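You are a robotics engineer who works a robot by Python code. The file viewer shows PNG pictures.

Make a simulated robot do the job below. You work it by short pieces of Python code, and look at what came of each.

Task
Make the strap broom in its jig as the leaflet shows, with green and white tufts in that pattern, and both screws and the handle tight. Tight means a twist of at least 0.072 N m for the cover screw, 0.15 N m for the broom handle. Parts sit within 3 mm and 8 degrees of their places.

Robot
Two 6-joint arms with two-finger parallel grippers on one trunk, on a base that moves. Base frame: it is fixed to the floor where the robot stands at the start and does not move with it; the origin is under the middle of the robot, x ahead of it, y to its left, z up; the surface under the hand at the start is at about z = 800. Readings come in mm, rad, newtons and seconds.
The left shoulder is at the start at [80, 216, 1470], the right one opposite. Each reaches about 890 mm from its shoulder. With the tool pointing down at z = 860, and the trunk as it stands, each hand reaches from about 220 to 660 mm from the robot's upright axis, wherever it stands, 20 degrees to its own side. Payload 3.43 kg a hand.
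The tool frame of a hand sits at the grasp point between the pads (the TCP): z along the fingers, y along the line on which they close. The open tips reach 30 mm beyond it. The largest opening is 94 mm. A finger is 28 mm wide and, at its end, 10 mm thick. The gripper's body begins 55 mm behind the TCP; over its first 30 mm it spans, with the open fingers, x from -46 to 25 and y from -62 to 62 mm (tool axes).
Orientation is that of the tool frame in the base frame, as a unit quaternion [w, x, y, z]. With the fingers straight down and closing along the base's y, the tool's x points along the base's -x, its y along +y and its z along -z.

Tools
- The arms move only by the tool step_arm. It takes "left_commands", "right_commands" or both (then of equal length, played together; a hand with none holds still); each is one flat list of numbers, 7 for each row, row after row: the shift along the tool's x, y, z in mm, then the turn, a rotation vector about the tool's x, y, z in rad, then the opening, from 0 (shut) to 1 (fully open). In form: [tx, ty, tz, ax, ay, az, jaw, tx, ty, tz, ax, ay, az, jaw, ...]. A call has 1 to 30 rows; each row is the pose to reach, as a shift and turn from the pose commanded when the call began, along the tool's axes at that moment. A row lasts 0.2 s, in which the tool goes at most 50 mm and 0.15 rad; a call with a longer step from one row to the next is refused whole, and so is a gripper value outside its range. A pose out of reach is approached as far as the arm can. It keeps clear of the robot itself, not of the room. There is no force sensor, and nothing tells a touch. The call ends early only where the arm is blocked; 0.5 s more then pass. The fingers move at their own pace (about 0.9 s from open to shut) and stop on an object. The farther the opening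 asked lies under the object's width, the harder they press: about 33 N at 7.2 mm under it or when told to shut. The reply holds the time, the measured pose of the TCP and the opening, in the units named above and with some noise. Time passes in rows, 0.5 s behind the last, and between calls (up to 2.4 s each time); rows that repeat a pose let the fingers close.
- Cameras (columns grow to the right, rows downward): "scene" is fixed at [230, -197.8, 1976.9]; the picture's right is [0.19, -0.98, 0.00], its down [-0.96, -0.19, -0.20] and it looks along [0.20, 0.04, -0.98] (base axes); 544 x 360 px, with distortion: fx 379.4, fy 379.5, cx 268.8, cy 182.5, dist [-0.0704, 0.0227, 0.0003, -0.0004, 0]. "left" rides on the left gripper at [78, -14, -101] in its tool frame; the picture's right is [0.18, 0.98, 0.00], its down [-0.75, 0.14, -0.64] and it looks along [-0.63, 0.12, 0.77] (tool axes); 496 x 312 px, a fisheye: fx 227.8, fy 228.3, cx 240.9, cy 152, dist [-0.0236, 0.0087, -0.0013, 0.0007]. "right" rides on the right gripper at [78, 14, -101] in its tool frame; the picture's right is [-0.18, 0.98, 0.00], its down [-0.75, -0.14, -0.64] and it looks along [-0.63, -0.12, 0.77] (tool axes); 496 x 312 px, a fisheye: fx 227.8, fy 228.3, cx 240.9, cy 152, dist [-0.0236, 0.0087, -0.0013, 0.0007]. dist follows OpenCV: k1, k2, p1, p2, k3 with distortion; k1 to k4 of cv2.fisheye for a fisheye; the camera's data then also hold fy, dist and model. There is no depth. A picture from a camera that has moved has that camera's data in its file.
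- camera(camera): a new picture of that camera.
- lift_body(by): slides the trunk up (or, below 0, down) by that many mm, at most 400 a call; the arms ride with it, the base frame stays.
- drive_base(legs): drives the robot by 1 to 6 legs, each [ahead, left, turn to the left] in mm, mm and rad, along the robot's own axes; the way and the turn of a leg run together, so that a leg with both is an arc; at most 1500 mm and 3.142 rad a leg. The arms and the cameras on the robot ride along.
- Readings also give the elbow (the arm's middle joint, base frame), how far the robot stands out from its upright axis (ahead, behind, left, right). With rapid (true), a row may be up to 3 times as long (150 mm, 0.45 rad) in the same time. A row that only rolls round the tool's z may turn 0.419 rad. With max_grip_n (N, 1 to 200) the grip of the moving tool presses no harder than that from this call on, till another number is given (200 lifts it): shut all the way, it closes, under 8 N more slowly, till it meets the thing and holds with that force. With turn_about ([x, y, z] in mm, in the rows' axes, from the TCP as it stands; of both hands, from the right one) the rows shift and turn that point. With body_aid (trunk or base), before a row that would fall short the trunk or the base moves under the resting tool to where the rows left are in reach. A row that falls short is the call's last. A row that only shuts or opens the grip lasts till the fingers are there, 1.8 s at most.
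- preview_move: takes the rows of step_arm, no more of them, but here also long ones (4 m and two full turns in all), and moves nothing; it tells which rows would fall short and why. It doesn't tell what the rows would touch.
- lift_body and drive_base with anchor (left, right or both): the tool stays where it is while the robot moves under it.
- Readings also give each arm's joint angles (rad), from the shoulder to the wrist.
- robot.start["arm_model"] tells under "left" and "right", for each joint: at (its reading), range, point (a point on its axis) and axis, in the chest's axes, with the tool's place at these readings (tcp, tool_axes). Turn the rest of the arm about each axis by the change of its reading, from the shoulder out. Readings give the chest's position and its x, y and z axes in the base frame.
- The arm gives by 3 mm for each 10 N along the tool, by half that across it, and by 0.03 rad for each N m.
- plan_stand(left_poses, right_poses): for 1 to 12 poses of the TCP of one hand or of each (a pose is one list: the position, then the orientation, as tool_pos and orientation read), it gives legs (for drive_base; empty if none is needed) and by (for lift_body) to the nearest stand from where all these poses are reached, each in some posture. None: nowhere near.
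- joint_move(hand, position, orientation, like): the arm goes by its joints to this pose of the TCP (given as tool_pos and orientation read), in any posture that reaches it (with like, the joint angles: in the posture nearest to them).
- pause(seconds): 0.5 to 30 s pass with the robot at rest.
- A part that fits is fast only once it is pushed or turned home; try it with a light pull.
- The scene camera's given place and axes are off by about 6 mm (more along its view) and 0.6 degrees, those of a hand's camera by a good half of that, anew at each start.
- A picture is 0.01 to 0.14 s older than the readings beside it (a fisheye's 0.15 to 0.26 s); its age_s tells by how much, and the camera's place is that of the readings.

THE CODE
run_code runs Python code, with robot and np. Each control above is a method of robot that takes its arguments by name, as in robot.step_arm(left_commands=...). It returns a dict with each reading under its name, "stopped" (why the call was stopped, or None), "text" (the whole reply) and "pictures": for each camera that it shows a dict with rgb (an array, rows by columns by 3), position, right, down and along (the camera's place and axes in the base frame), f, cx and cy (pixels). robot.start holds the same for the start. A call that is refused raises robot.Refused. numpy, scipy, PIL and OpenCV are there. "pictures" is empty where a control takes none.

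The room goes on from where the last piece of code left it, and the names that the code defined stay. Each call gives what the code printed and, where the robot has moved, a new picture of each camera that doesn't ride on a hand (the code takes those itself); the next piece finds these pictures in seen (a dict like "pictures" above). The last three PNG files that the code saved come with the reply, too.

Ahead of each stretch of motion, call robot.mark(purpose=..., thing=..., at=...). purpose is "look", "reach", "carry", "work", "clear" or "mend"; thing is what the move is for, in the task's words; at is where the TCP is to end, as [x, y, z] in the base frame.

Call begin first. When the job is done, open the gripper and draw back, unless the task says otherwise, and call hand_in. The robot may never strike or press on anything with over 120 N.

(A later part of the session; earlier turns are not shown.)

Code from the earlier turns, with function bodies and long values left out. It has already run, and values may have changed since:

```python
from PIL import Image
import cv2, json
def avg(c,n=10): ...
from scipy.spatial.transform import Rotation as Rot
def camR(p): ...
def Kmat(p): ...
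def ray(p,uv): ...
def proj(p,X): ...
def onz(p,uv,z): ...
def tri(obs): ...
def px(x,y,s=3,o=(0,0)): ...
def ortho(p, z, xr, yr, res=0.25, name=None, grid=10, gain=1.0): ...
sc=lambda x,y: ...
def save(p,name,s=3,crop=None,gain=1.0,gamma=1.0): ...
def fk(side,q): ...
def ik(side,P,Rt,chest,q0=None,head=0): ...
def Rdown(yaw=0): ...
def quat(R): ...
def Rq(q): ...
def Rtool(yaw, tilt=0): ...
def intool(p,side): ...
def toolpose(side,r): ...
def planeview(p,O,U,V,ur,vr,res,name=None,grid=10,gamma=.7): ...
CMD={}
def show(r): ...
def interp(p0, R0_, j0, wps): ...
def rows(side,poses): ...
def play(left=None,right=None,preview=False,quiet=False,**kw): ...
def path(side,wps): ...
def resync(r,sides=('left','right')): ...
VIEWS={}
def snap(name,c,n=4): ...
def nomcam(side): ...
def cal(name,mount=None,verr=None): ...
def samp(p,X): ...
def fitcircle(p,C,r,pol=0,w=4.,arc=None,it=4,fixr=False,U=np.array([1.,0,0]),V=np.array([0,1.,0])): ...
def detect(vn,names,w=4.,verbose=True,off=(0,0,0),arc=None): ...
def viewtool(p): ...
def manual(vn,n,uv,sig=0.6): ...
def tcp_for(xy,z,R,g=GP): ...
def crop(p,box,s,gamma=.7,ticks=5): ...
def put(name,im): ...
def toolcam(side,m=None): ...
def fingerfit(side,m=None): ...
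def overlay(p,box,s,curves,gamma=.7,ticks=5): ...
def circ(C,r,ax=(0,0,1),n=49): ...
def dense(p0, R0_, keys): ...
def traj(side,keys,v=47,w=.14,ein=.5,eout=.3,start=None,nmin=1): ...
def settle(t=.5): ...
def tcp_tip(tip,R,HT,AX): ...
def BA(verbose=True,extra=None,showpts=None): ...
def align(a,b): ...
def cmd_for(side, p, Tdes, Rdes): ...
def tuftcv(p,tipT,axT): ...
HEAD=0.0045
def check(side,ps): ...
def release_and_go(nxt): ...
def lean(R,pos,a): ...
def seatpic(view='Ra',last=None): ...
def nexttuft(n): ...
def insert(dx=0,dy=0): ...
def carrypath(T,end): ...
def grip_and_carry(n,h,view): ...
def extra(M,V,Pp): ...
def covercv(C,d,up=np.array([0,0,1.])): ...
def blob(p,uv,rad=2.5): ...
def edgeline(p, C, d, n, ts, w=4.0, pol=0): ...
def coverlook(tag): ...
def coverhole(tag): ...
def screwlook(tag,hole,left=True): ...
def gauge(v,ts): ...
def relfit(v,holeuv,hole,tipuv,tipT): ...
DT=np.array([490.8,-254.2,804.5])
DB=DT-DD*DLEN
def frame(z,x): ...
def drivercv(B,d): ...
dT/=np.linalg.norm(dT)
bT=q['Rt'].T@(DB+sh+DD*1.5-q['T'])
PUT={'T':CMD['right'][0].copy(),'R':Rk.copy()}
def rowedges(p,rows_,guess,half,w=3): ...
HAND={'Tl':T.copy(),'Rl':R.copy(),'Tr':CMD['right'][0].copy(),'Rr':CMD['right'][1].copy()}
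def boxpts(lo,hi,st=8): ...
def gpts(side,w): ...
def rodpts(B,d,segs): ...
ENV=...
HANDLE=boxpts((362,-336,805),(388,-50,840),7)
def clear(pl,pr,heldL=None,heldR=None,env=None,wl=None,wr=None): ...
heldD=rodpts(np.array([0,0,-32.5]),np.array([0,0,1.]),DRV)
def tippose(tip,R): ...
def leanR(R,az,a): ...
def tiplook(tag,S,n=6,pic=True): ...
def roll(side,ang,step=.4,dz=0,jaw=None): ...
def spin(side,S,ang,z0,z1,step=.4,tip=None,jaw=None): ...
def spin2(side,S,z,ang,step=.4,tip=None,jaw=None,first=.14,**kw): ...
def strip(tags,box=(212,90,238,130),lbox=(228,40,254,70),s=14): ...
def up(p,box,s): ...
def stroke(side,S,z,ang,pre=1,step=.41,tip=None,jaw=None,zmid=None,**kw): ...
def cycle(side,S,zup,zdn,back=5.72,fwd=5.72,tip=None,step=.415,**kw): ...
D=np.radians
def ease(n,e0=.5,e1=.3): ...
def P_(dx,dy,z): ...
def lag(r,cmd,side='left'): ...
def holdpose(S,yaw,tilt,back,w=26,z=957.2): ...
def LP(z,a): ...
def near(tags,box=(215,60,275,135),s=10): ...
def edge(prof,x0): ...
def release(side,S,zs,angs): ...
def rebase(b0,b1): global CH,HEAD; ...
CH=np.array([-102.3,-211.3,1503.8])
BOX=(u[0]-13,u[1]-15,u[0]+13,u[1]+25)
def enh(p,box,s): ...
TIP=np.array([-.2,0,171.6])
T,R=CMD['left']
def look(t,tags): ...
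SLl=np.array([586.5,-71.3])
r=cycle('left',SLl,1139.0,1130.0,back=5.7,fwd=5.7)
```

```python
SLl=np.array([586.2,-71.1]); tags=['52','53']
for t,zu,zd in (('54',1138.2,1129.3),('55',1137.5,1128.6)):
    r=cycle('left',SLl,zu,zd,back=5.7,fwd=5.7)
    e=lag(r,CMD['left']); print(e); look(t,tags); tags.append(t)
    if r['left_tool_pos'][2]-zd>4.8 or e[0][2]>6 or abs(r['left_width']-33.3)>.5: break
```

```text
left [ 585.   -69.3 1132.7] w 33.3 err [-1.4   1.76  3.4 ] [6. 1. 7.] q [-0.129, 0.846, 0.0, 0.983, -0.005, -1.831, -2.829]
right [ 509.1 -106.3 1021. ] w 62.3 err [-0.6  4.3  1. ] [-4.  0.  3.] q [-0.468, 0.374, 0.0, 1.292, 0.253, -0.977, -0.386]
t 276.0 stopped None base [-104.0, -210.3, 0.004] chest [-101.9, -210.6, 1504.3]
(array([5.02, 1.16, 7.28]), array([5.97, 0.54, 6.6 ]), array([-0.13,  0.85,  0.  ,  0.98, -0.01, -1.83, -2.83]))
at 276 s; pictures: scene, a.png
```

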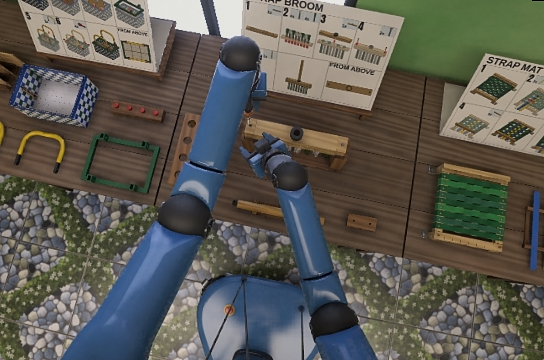

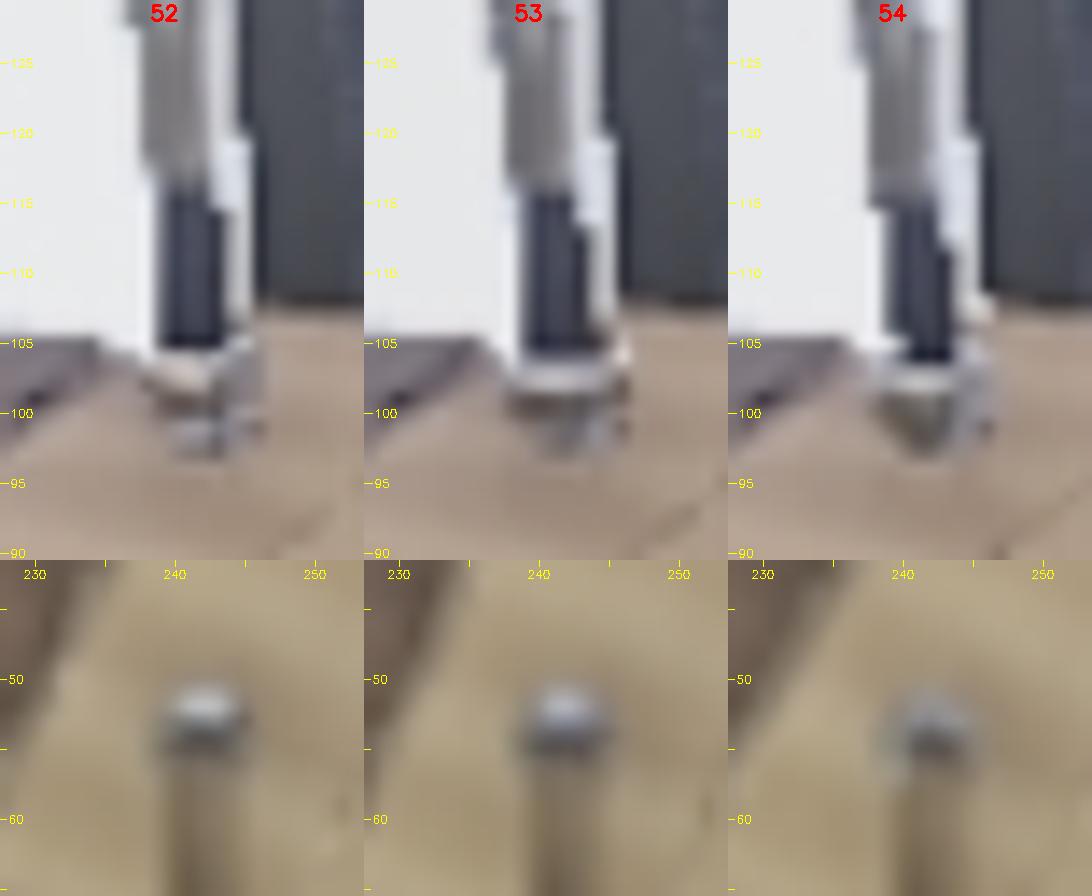

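```python
SLl=np.array([586.2,-70.8])
for t,zu,zd in (('55',1137.6,1128.6),('56',1137.0,1127.9)):
    r=cycle('left',SLl,zu,zd,back=5.7,fwd=5.7)
    e=lag(r,CMD['left']); print(e); look(t,tags); tags.append(t)
    if r['left_tool_pos'][2]-zd>5 or e[0][2]>14 or abs(r['left_width']-33.3)>.5: break
```

```text
left [ 585.2  -68.5 1131.7] w 33.3 err [-1.2   2.26  3.1 ] [-0.  2.  7.] q [-0.126, 0.848, 0.0, 0.979, 0.0, -1.831, -2.831]
right [ 509.5 -106.2 1020.8] w 62.3 err [-0.2  4.4  0.8] [-4.  0.  3.] q [-0.468, 0.374, 0.0, 1.293, 0.253, -0.977, -0.386]
t 282.5 stopped None base [-104.0, -210.3, 0.004] chest [-101.3, -210.5, 1504.3]
(array([0.47, 3.76, 7.  ]), array([-0.18,  1.99,  6.6 ]), array([-0.13,  0.85,  0.  ,  0.98,  0.  , -1.83, -2.83]))
left [ 584.5  -69.  1131.4] w 33.3 err [-1.9   1.76  3.5 ] [2. 0. 7.] q [-0.129, 0.846, 0.0, 0.981, -0.003, -1.829, -2.829]
right [ 509.4 -106.  1020.9] w 62.3 err [-0.3  4.6  0.9] [-4.  0.  3.] q [-0.468, 0.374, 0.0, 1.293, 0.253, -0.977, -0.386]
t 289.0 stopped None base [-104.0, -210.3, 0.004] chest [-101.5, -210.2, 1504.3]
(array([3.1 , 1.4 , 6.76]), array([1.99, 0.18, 6.6 ]), array([-0.13,  0.85,  0.  ,  0.98, -0.  , -1.83, -2.83]))
at 289 s; pictures: scene, a.png
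```

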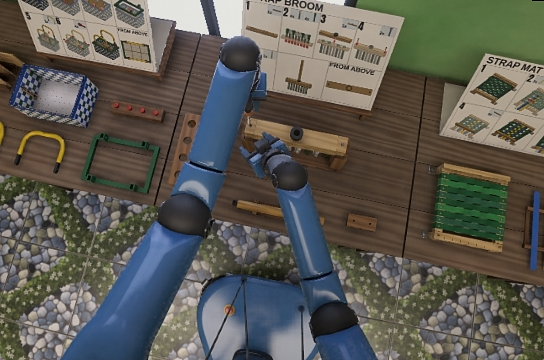

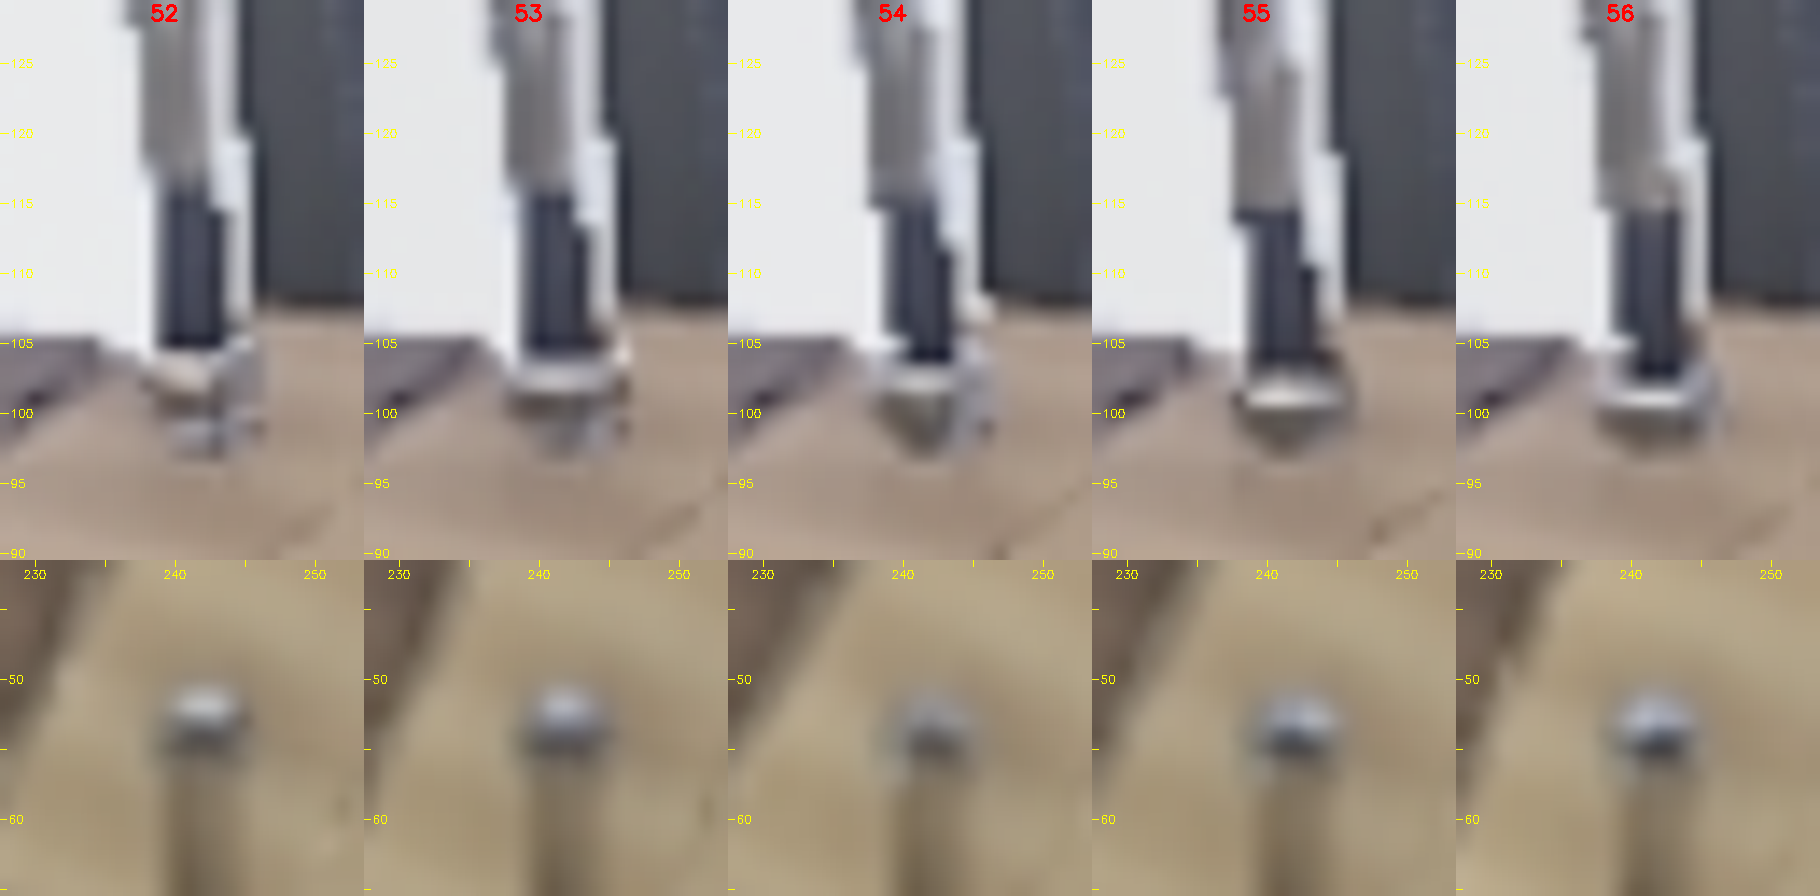

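```python
def tight(r,w0): 
    e=lag(r,CMD['left'])[0][2]; print('   lag %.1f width %.1f'%(e,r['left_width'])); return e>15 or abs(r['left_width']-w0)>.5
done=False
r=cycle('left',SLl,1136.4,1126.8,back=5.7,fwd=3.7); done=tight(r,33.3)
if not done:
    r=stroke('left',SLl,1126.8,2.0,pre=0); done=tight(r,33.3)
look('57',tags[-4:]); tags.append('57'); print(done)
```

```text
left [ 584.5  -69.  1130.7] w 33.3 err [-1.59  1.64  3.9 ] [4. 3. 9.] q [-0.129, 0.843, 0.0, 0.984, -0.003, -1.831, -0.829]
right [ 509.2 -106.3 1021. ] w 62.3 err [-0.5  4.3  1. ] [-4.  0.  3.] q [-0.468, 0.374, 0.0, 1.292, 0.253, -0.977, -0.386]
t 294.6 stopped None base [-104.0, -210.3, 0.004] chest [-101.8, -210.5, 1504.3]
   lag 6.8 width 33.3
left [ 585.1  -69.4 1130.9] w 33.3 err [-1.3   1.36  4.1 ] [ 2. -2.  3.] q [-0.127, 0.845, 0.0, 0.979, -0.002, -1.826, -2.833]
right [ 509.  -106.3 1021.2] w 62.3 err [-0.7  4.3  1.2] [-3. -1.  3.] q [-0.468, 0.374, 0.0, 1.292, 0.253, -0.977, -0.386]
t 296.1 stopped None base [-104.0, -210.3, 0.004] chest [-102.0, -210.2, 1505.4]
   lag 4.5 width 33.3
False
at 296 s; pictures: scene, a.png
```

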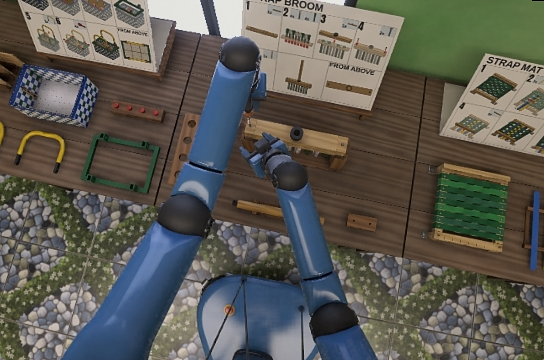

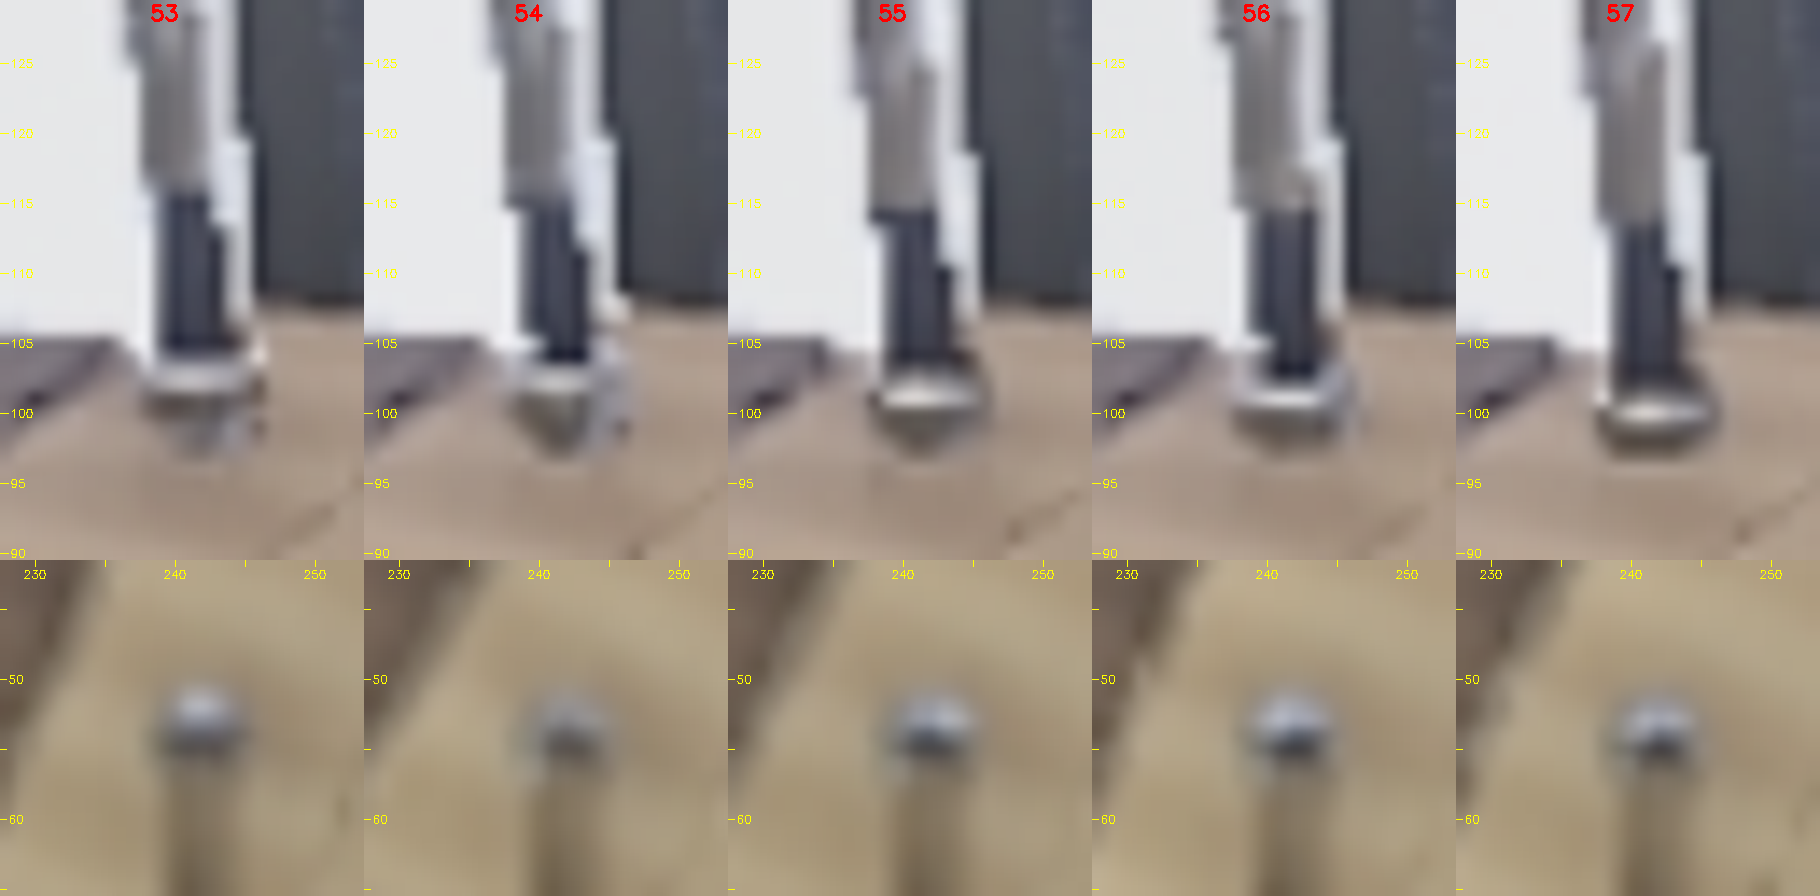

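```python
r=cycle('left',SLl,1136.0,1126.2,back=5.7,fwd=2.5); done=tight(r,33.3)
for a in (1.6,1.6):
    if not done:
        r=stroke('left',SLl,1126.2,a,pre=0); done=tight(r,33.3)
look('58',tags[-4:]); tags.append('58'); print(done)
put('b.png',np.hstack([crop(VIEWS['L'+t],(210,40,285,190),5,gamma=.5) for t in ['52','57','58']]))
```

```text
left [ 583.3  -70.  1131.3] w 33.3 err [-2.71  0.85  5.1 ] [ 2. -2.  9.] q [-0.129, 0.84, 0.0, 0.991, -0.002, -1.829, 0.372]
right [ 509.1 -106.1 1021. ] w 62.3 err [-0.6  4.5  1. ] [-3.  1.  5.] q [-0.468, 0.374, 0.0, 1.292, 0.253, -0.977, -0.386]
t 301.1 stopped None base [-104.0, -210.3, 0.004] chest [-101.7, -210.1, 1505.4]
   lag 7.5 width 33.3
left [ 583.3  -70.  1131. ] w 33.3 err [-2.86  0.6   4.8 ] [4. 2. 5.] q [-0.129, 0.845, 0.0, 0.983, -0.005, -1.829, -1.232]
right [ 509.4 -106.  1020.7] w 62.3 err [-0.3  4.6  0.7] [-3.  1.  5.] q [-0.468, 0.374, 0.0, 1.293, 0.253, -0.977, -0.386]
t 302.4 stopped None base [-104.0, -210.3, 0.004] chest [-102.0, -210.1, 1505.0]
   lag 4.3 width 33.3
left [ 583.8  -70.1 1131. ] w 33.3 err [-2.6   0.66  4.8 ] [6. 1. 7.] q [-0.129, 0.846, 0.0, 0.979, -0.005, -1.826, -2.829]
right [ 509.1 -106.2 1021. ] w 62.3 err [-0.6  4.4  1. ] [-3.  1.  5.] q [-0.468, 0.374, 0.0, 1.292, 0.253, -0.977, -0.386]
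t 303.8 stopped None base [-104.0, -210.3, 0.004] chest [-101.0, -210.6, 1505.0]
   lag 7.3 width 33.3
False
at 304 s; pictures: scene, a.png, b.png
```

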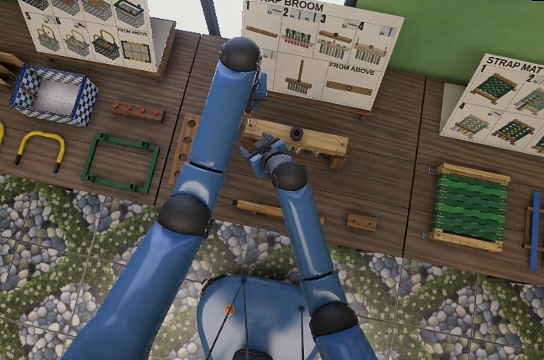

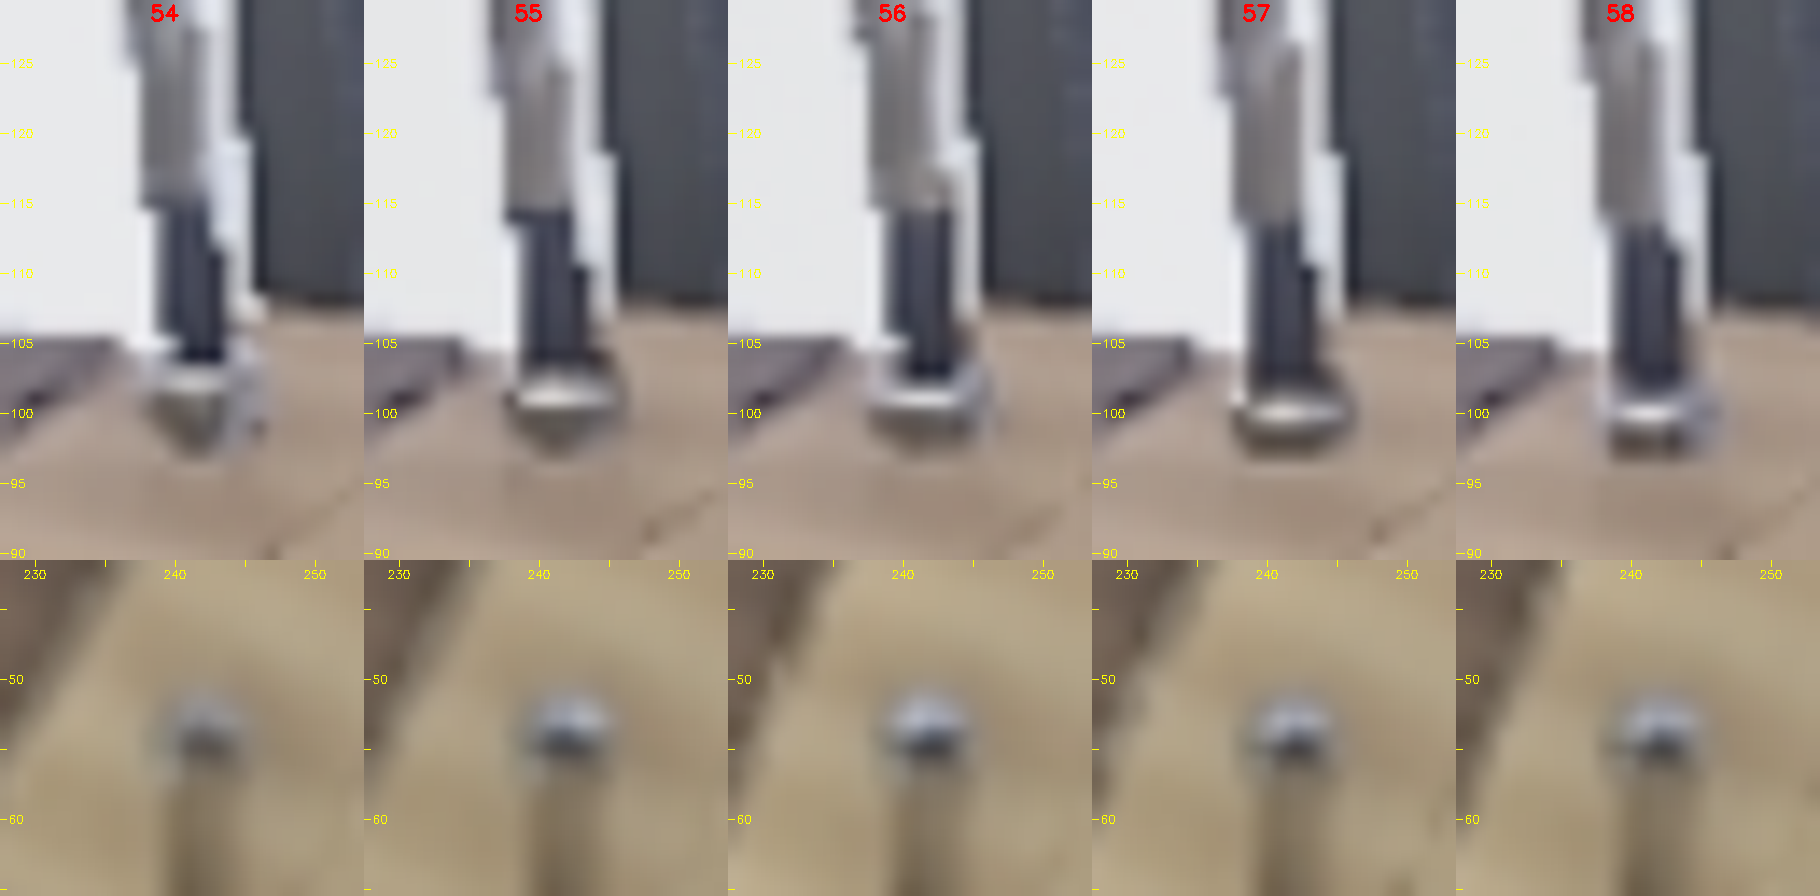

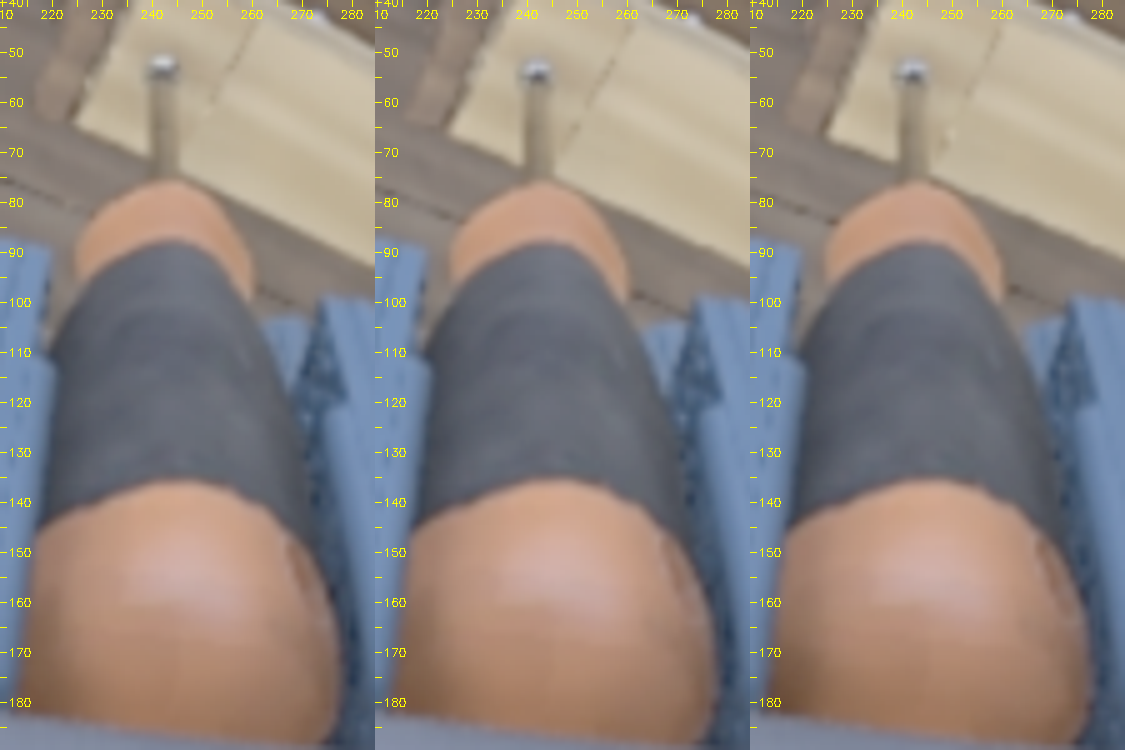

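```python
SLl=np.array([586.3,-70.6])
r=cycle('left',SLl,1136.0,1124.3,back=5.7,fwd=2.2); done=tight(r,33.3)
for a in (1.2,1.2,1.1):
    if not done:
        r=stroke('left',SLl,1124.3,a,pre=0); done=tight(r,33.3)
look('59',tags[-4:]); tags.append('59'); print(done)
put('b.png',np.hstack([crop(VIEWS['L'+t],(210,40,285,190),5,gamma=.5) for t in ['57','58','59']]))
```

```text
left [ 583.3  -70.2 1130.5] w 33.3 err [-2.83  0.5   6.2 ] [-1. -2. 21.] q [-0.127, 0.843, 0.0, 0.983, 0.0, -1.826, 0.684]
right [ 507.9 -106.7 1021.3] w 62.3 err [-1.8  3.9  1.3] [-2. -1.  5.] q [-0.468, 0.374, 0.0, 1.292, 0.253, -0.976, -0.386]
t 308.5 stopped None base [-104.0, -210.3, 0.003] chest [-102.8, -211.4, 1503.8]
   lag 20.0 width 33.3
True
at 309 s; pictures: scene, a.png, b.png
```

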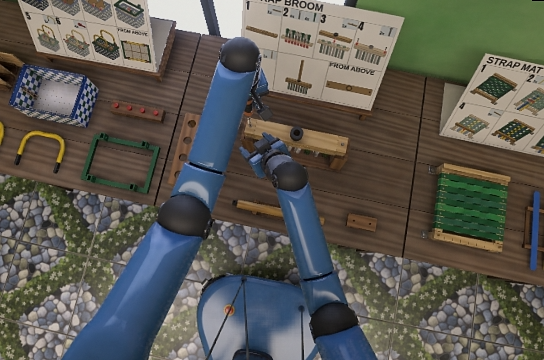

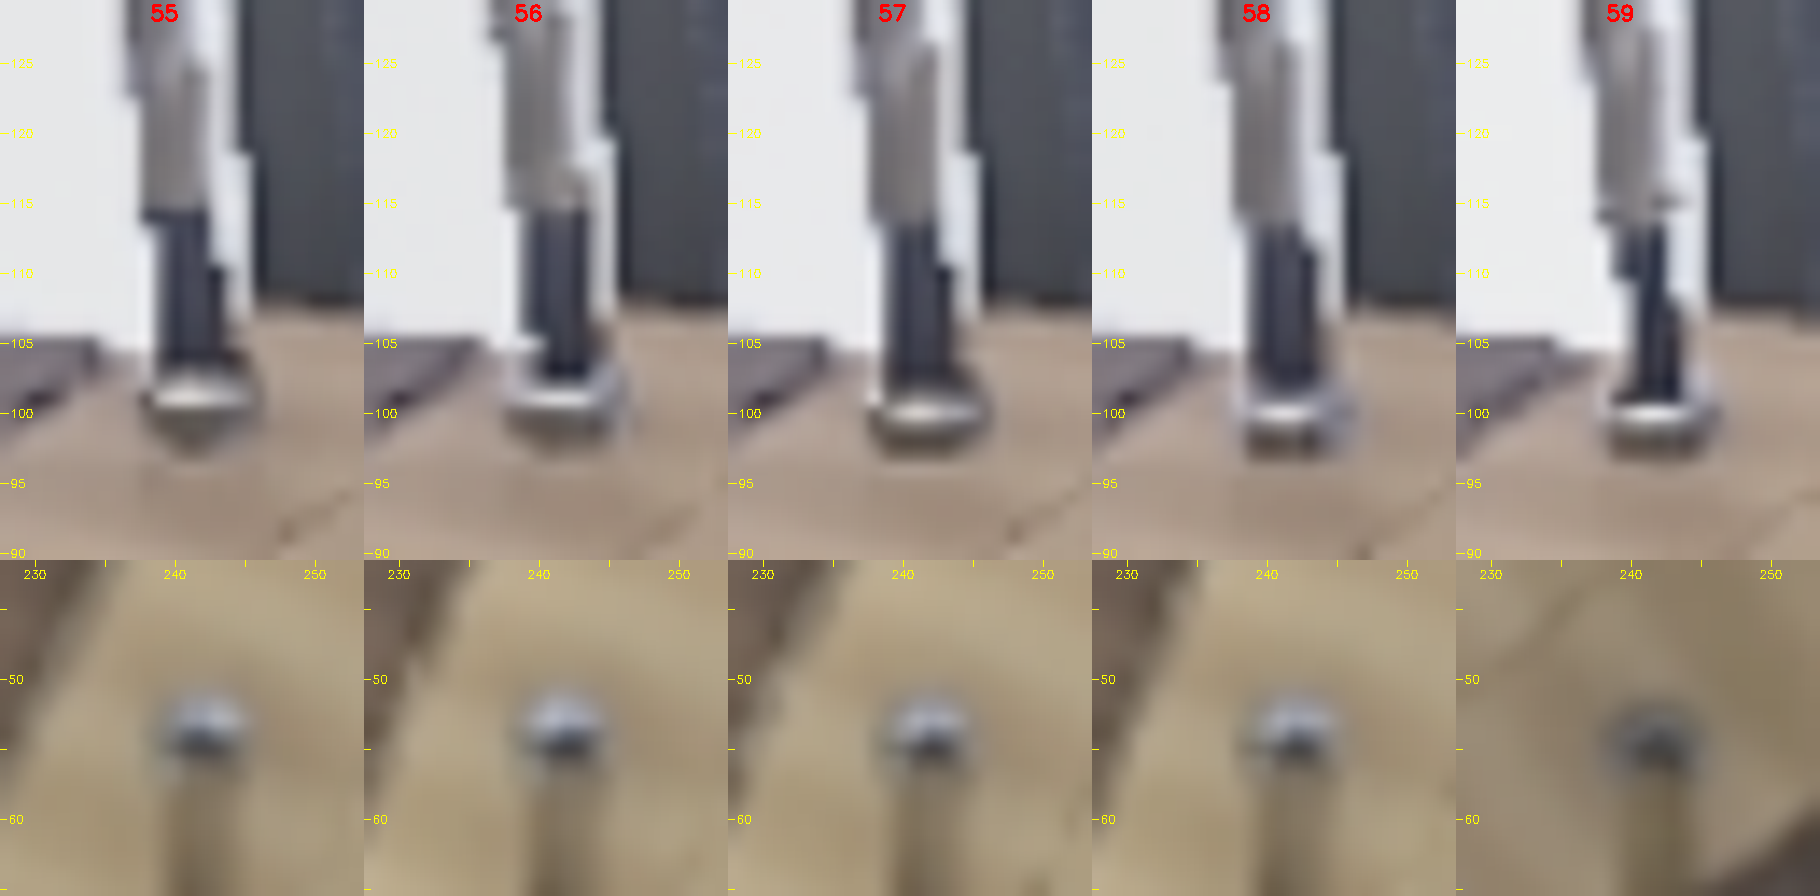

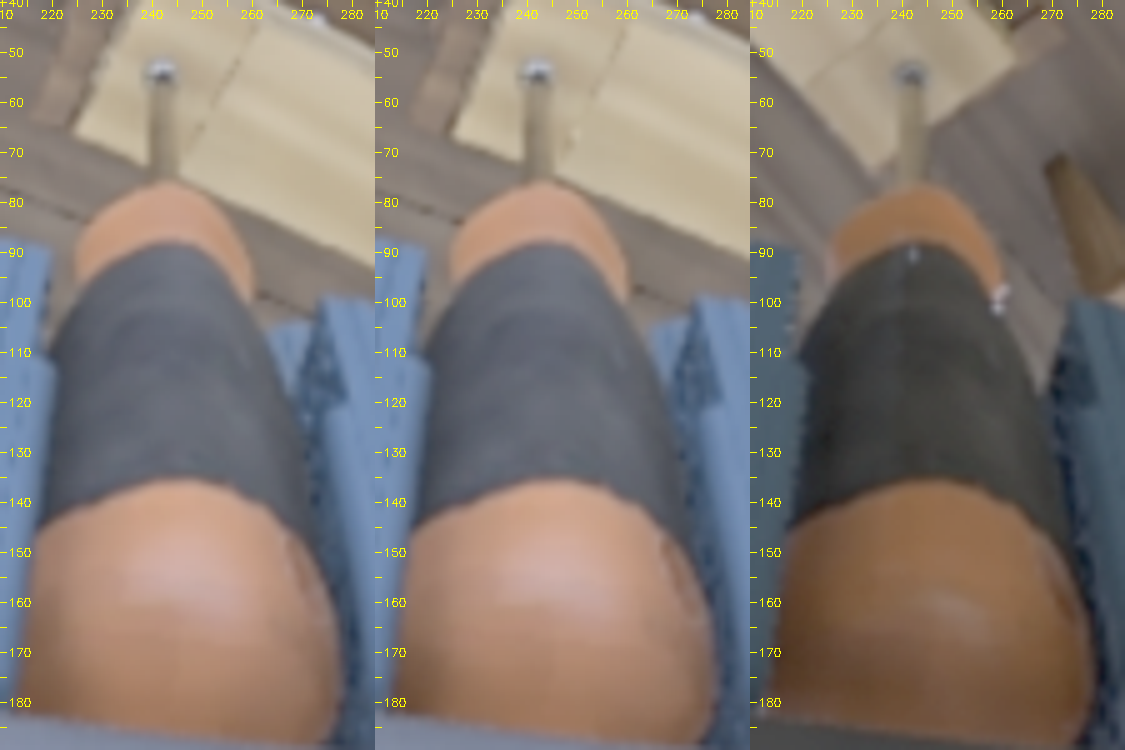

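```python
r=stroke('left',SLl,1124.3,.1,pre=0,step=.1); tight(r,33.3)
```

```text
left [ 583.1  -69.1 1130.2] w 33.3 err [-3.02  1.59  5.9 ] [-5. -5. 20.] q [-0.126, 0.84, 0.0, 0.991, 0.005, -1.827, 0.583]
right [ 507.9 -106.7 1021.3] w 62.3 err [-1.8  3.9  1.3] [-2. -1.  5.] q [-0.468, 0.374, 0.0, 1.292, 0.253, -0.977, -0.386]
t 309.2 stopped None base [-104.0, -210.3, 0.004] chest [-102.7, -211.5, 1503.8]
   lag 19.7 width 33.3
at 309 s; pictures: scene
```

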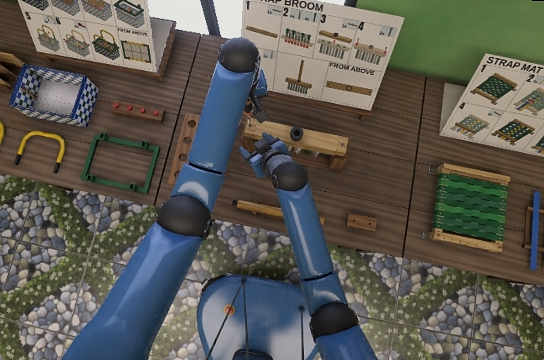

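```python
robot.mark(purpose='clear',thing='left cover screw',at=[586,-70.6,1137])
r=play(left=release('left',SLl,[1129,1131,1133,1137],[-.04,-.08,-.11,-.12]))
print(lag(r,CMD['left'])); look('60',['50','58','59'])
```

```text
left [ 583.9  -69.1 1137.4] w 33.3 err [-2.23  1.61  0.4 ] [ 3. -3.  3.] q [-0.129, 0.841, 0.0, 1.011, -0.003, -1.847, 0.688]
right [ 510.  -107.5 1021.2] w 62.3 err [0.3 3.1 1.2] [-2.  1.  4.] q [-0.468, 0.374, 0.0, 1.293, 0.253, -0.977, -0.386]
t 310.2 stopped None base [-104.0, -210.2, 0.004] chest [-101.0, -210.5, 1504.6]
(array([ 2.2 , -5.53,  3.83]), array([ 3.03, -3.29,  3.19]), array([-0.13,  0.84,  0.  ,  1.01, -0.  , -1.85,  0.69]))
at 310 s; pictures: scene, a.png
```

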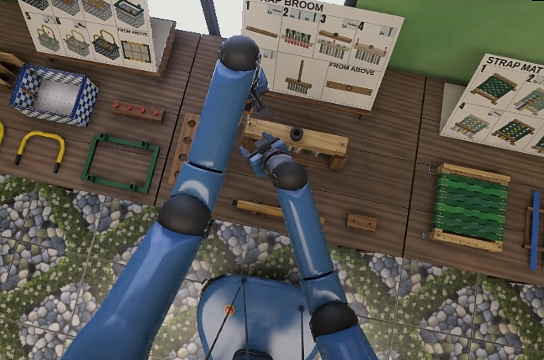

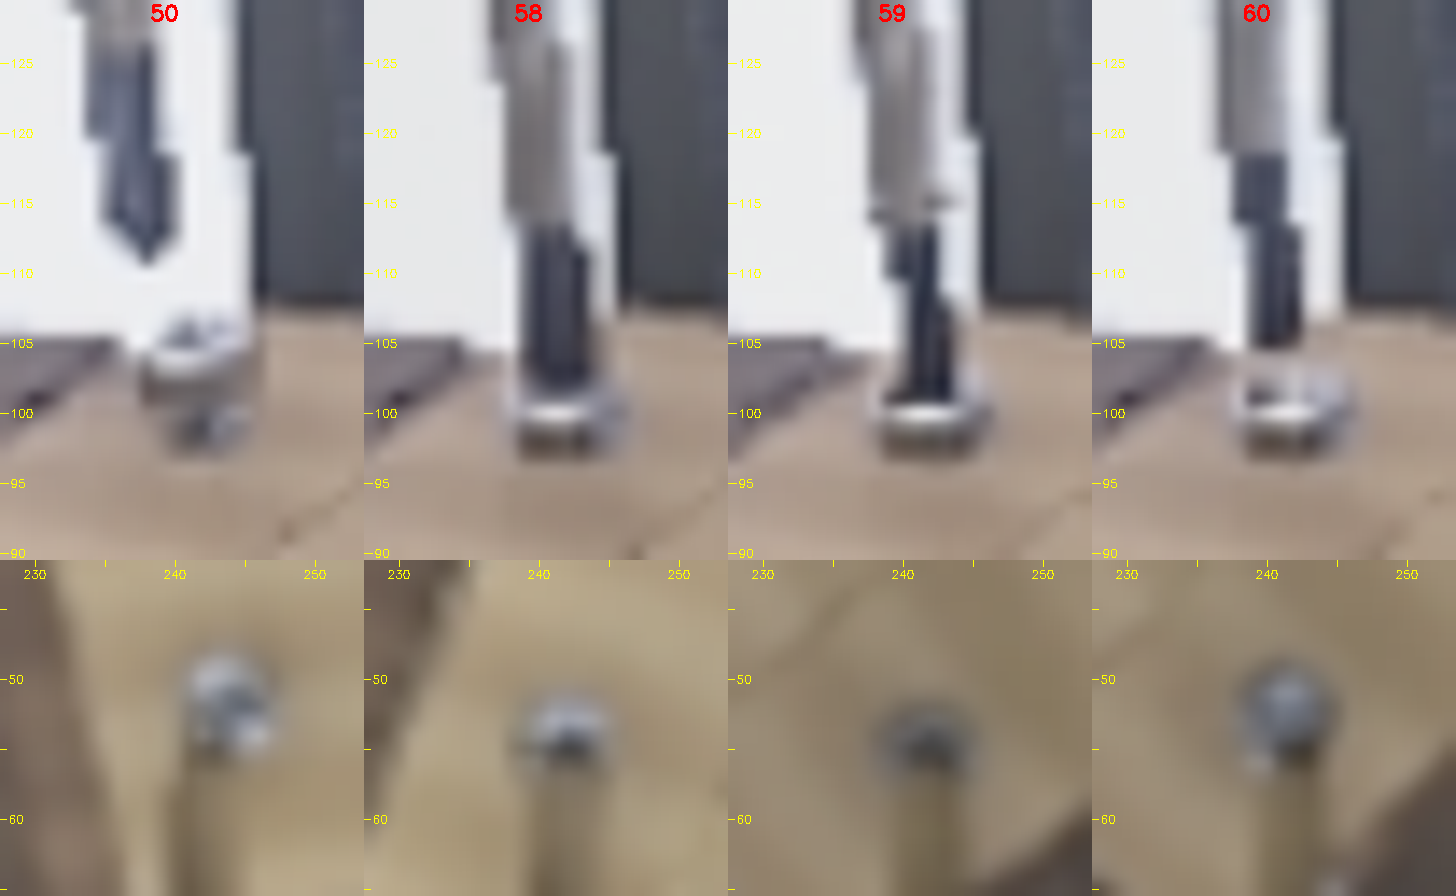

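```python
print({k:v for k,v in HAND.items()}); print(PUT)
print('rel', HAND['Rl'].T@(HAND['Tr']-HAND['Tl']), '\n',HAND['Rl'].T@HAND['Rr'])
print(DB,DT, bT, dT)
print(heldD.min(0),heldD.max(0))
print(CMD['left'][0],CMD['left'][1],CH)
p=avg('scene',6); save(p,'a.png',3)
```

```text
{'Tl': array([ 445.01, -238.59,  978.28]), 'Rl': array([[-1.  ,  0.  ,  0.01],
       [-0.  ,  0.74, -0.67],
       [-0.01, -0.67, -0.74]]), 'Tr': array([ 445.  , -285.16,  956.08]), 'Rr': array([[-0.  , -1.  ,  0.  ],
       [-0.71,  0.  ,  0.71],
       [-0.71, -0.  , -0.71]])}
{'T': array([ 473.04, -373.52,  830.04]), 'R': array([[ 0.16,  0.99,  0.  ],
       [ 0.99, -0.16,  0.  ],
       [ 0.  ,  0.  , -1.  ]])}
rel [  0.37 -19.56  47.74] 
 [[ 0.01  1.    0.  ]
 [-0.05 -0.    1.  ]
 [ 1.   -0.01  0.05]]
[ 457.56 -456.2   815.34] [ 490.8 -254.2  804.5] [-81.69   0.    14.  ] [1.   0.   0.05]
[-17.  -17.  -32.5] [ 17.   17.  171.5]
[ 586.13  -70.71 1137.  ] [[-0.85 -0.53  0.  ]
 [-0.53  0.85  0.  ]
 [ 0.    0.   -1.  ]] [-102.3 -211.3 1503.8]
at 310 s; pictures: a.png
```

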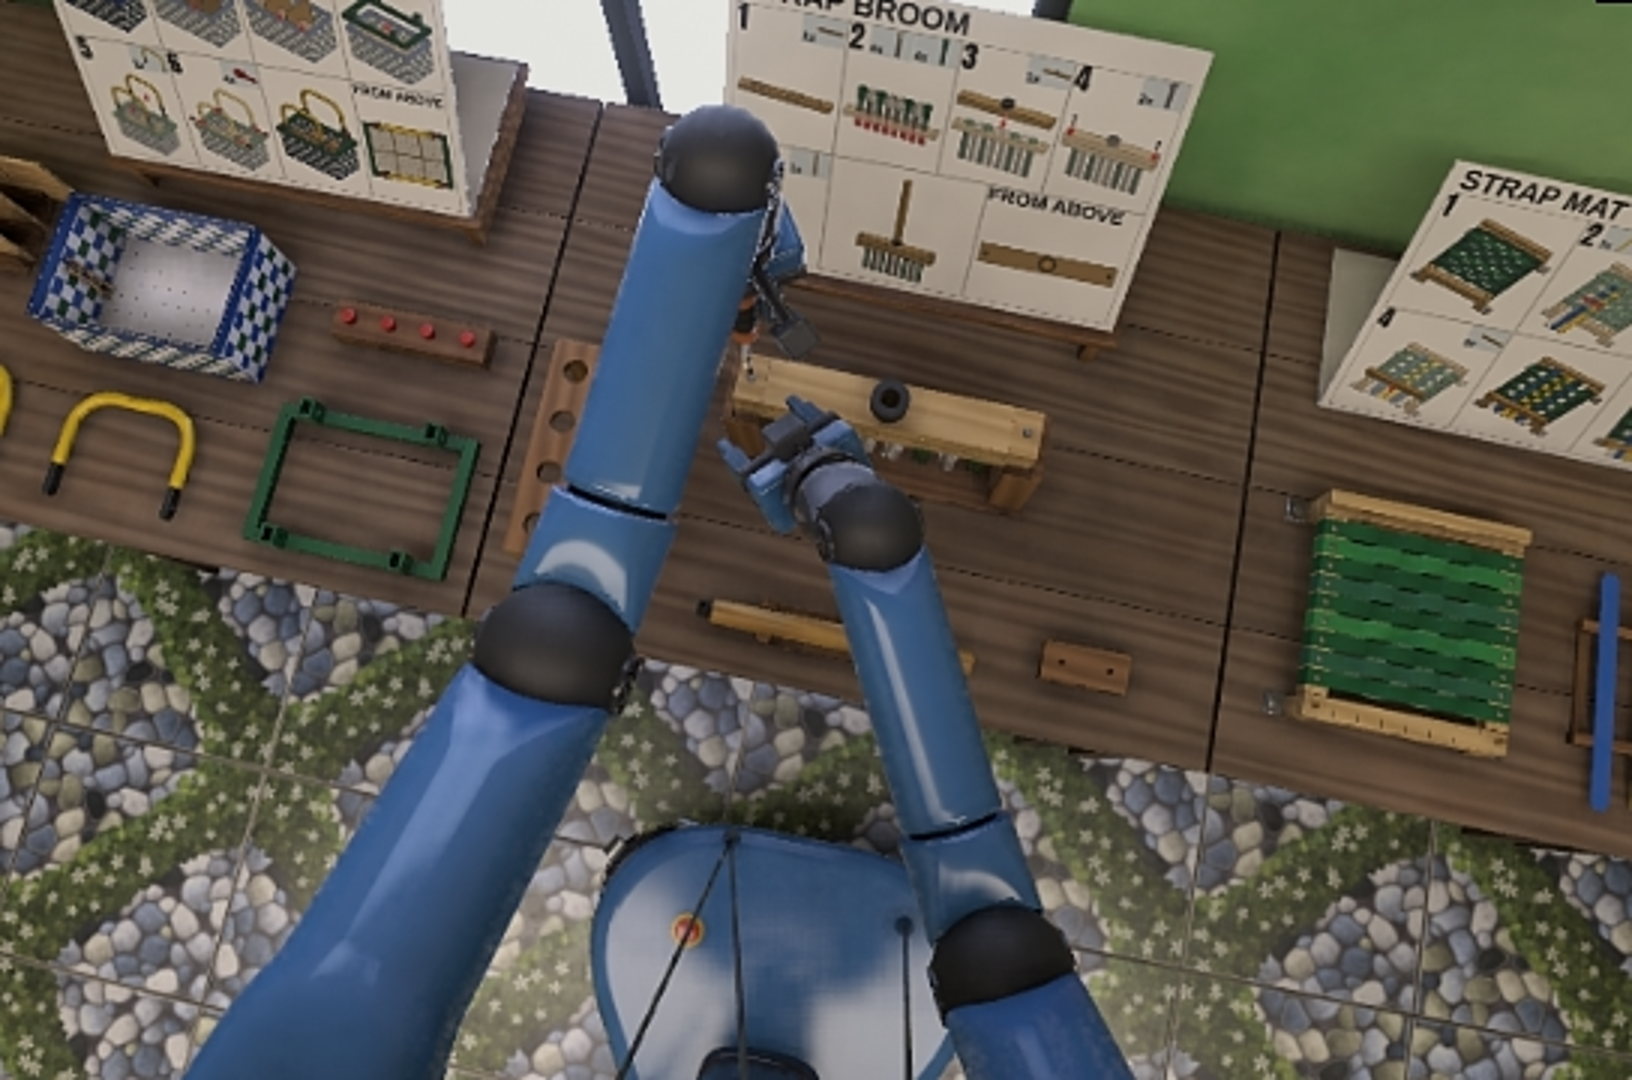

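```python
for s in CMD: CMD[s][0]=CMD[s][0]+[-1.3,1.9,.5]
CH=np.array([-101.6,-210.3,1504.])
Tl2=np.array([450,-245,1010.]); Rl0=HAND['Rl']; Rl2=Rl0@Rot.from_euler('z',.8).as_matrix()
Rr2=HAND['Rr']; Tr2=Tl2+Rl0@np.array([0,-19.6,49.2])
T,R=CMD['left']
def slerp(Ra,Rb,f): return Ra@Rot.from_rotvec(Rot.from_matrix(Ra.T@Rb).as_rotvec()*f).as_matrix()
PL=traj('left',[(T+[-6,-3,14],slerp(R,Rl2,.03),.1,10),(np.array([510,-130,1120.]),slerp(R,Rl2,.5),.1,60),(Tl2,Rl2,.1)],nmin=13)
PRE=Tr2-62*Rr2[:,2]
PR=traj('right',[(np.array([470,-200,1035.]),slerp(CMD['right'][1],Rr2,.4),.56,50),(PRE,Rr2,.56)],nmin=11,ein=.8)
PR=PR+[PR[-1]]*(len(PL)-len(PR)-1)+traj('right',[(Tr2,Rr2,.56)],v=25,start=(PRE,Rr2),nmin=4)
check('left',PL); check('right',PR); clear(PL,PR,heldL=heldD,env=np.vstack([ENV,HANDLE]),wl=33,wr=53)
Pp=traj('right',[(PUT['T']+[0,0,40],PUT['R'],.1,20),(PUT['T'],PUT['R'],.1)],start=(Tr2,Rr2)); check('right',Pp)
```

```text
rows 13 margins [1.63 1.35 1.06 2.15 0.11 2.37] err 0.0 q end [-0.24  0.37  0.    1.26  0.72 -1.45 -0.58]
rows 16 margins [1.45 1.39 1.05 2.07 0.27 1.4 ] err 0.0 q end [ 0.03  0.34  0.    1.22  0.79 -1.58 -1.6 ]
hands / left-env / right-env / table
 [[ 58  61  62  62  61  59  56  55  51  46  41  34  21   8   8   7]
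 [ 13  17  13   9   9  19  30  43  56  63  75  82  77  77  77  77]
 [ 42  46  51  58  64  71  75  77  80  82  83  83  79  73  68  67]
 [182 178 174 170 165 159 150 139 125 112  99  89  85  85  85  85]]
rows 24 margins [ 1.76  1.16 -0.31  2.08  0.35 -1.44] err 1.1 q end [-0.1   0.75  0.    0.14 -0.   -0.89 -4.44]
at 310 s; pictures: none, as the robot has not moved
```

```python
PL=traj('left',[(T+[-12,0,17],slerp(R,Rl2,.02),.1,12),(np.array([505,-105,1140.]),slerp(R,Rl2,.42),.1,60),(Tl2,Rl2,.1)],nmin=13)
PR=traj('right',[(np.array([470,-200,1035.]),slerp(CMD['right'][1],Rr2,.4),.56,50),(PRE,Rr2,.56)],nmin=11,ein=.8)
PR=PR+[PR[-1]]*(len(PL)-len(PR)-1)+traj('right',[(Tr2,Rr2,.56)],v=25,start=(PRE,Rr2),nmin=4)
check('left',PL); check('right',PR); clear(PL,PR,heldL=heldD,env=np.vstack([ENV,HANDLE]),wl=33,wr=53)
for dz in (30,50,75):
    q,e,m=ik('right',PUT['T'],PUT['R'],CH-[0,0,dz],[-.1,.6,0,.6,0,-1.2,1.8],HEAD); print(dz,q,e,m)
    q,e,m=ik('right',[375.5,-226,828],Rdown(D(-90)),CH-[0,0,dz],[-.4,.5,0,.8,0,-1.2,1.8],HEAD); print('  handle',q,e,m)
```

```text
rows 13 margins [1.63 1.36 0.99 2.15 0.07 2.36] err 0.0 q end [-0.24  0.37  0.    1.26  0.72 -1.45 -0.58]
rows 16 margins [1.45 1.39 1.05 2.07 0.27 1.4 ] err 0.0 q end [ 0.03  0.34  0.    1.22  0.79 -1.58 -1.6 ]
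hands / left-env / right-env / table
 [[ 58  61  64  66  65  62  60  58  55  48  43  34  21   8   8   7]
 [ 15  23  21  22  26  32  41  51  63  68  77  81  77  77  77  77]
 [ 42  46  51  58  64  71  75  77  80  82  83  83  79  73  68  67]
 [184 184 182 180 175 167 156 141 127 113  99  89  85  85  85  85]]
30 [-0.1   0.51  0.    0.71 -0.   -1.23  1.84] 4.519097213697056e-12 [1.77 1.65 0.68 2.86 0.78 1.16]
  handle [-0.46  0.3   0.    1.05  0.   -1.35  2.04] 5.29944461189842e-13 [1.4  1.45 1.01 2.86 0.66 0.97]
50 [-0.1   0.47  0.    0.85 -0.   -1.32  1.84] 1.4483402211398045e-13 [1.77 1.63 0.82 2.86 0.68 1.16]
  handle [-0.46  0.28  0.    1.14  0.   -1.42  2.04] 3.256223190995985e-13 [1.4  1.43 1.11 2.86 0.58 0.97]
75 [-0.1   0.44  0.    0.99 -0.   -1.43  1.84] 5.977888421340188e-13 [1.77 1.59 0.95 2.86 0.58 1.16]
  handle [-0.46  0.26  0.    1.25  0.   -1.51  2.04] 1.5955183052004967e-13 [1.4  1.41 1.22 2.86 0.5  0.97]
at 310 s; pictures: none, as the robot has not moved
```

```python
robot.mark(purpose='carry',thing='screwdriver, over to the right hand',at=[float(v) for v in Tl2])
r=play(left=PL,right=PR)
snap('R61','right',8); snap('L61','left',8)
l=cal('L61'); q=cal('R61')
B=l['T']+l['Rt']@np.array([-.2,0,-33.4]); d=l['Rt'][:,2]
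print('butt in right tool',q['Rt'].T@(B-q['T']),q['Rt'].T@d)
put('a.png',np.hstack([overlay(q,(150,0,350,230),4,drivercv(B,d)),overlay(l,(150,0,350,230),4,drivercv(B,d))]))
put('b.png',np.hstack([crop(VIEWS['R11'],(150,0,350,230),4),crop(VIEWS['R61'],(150,0,350,230),4)]))
```

```text
left [ 448.6 -245.7 1011.3] w 33.3 err [-1.4 -0.7  1.3] [5. 4. 2.] q [-0.243, 0.368, 0.0, 1.269, 0.712, -1.456, -0.574]
right [ 452.3 -292.7  984.8] w 53.0 err [ 1.94 -0.12 -1.95] [-4.  1.  1.] q [0.028, 0.342, 0.0, 1.204, 0.784, -1.571, -1.606]
t 313.8 stopped None base [-104.0, -210.3, 0.003] chest [-101.0, -210.6, 1504.6]
butt in right tool [-85.42   3.75  12.36] [ 1.   -0.01  0.05]
at 314 s; pictures: scene, a.png, b.png
```

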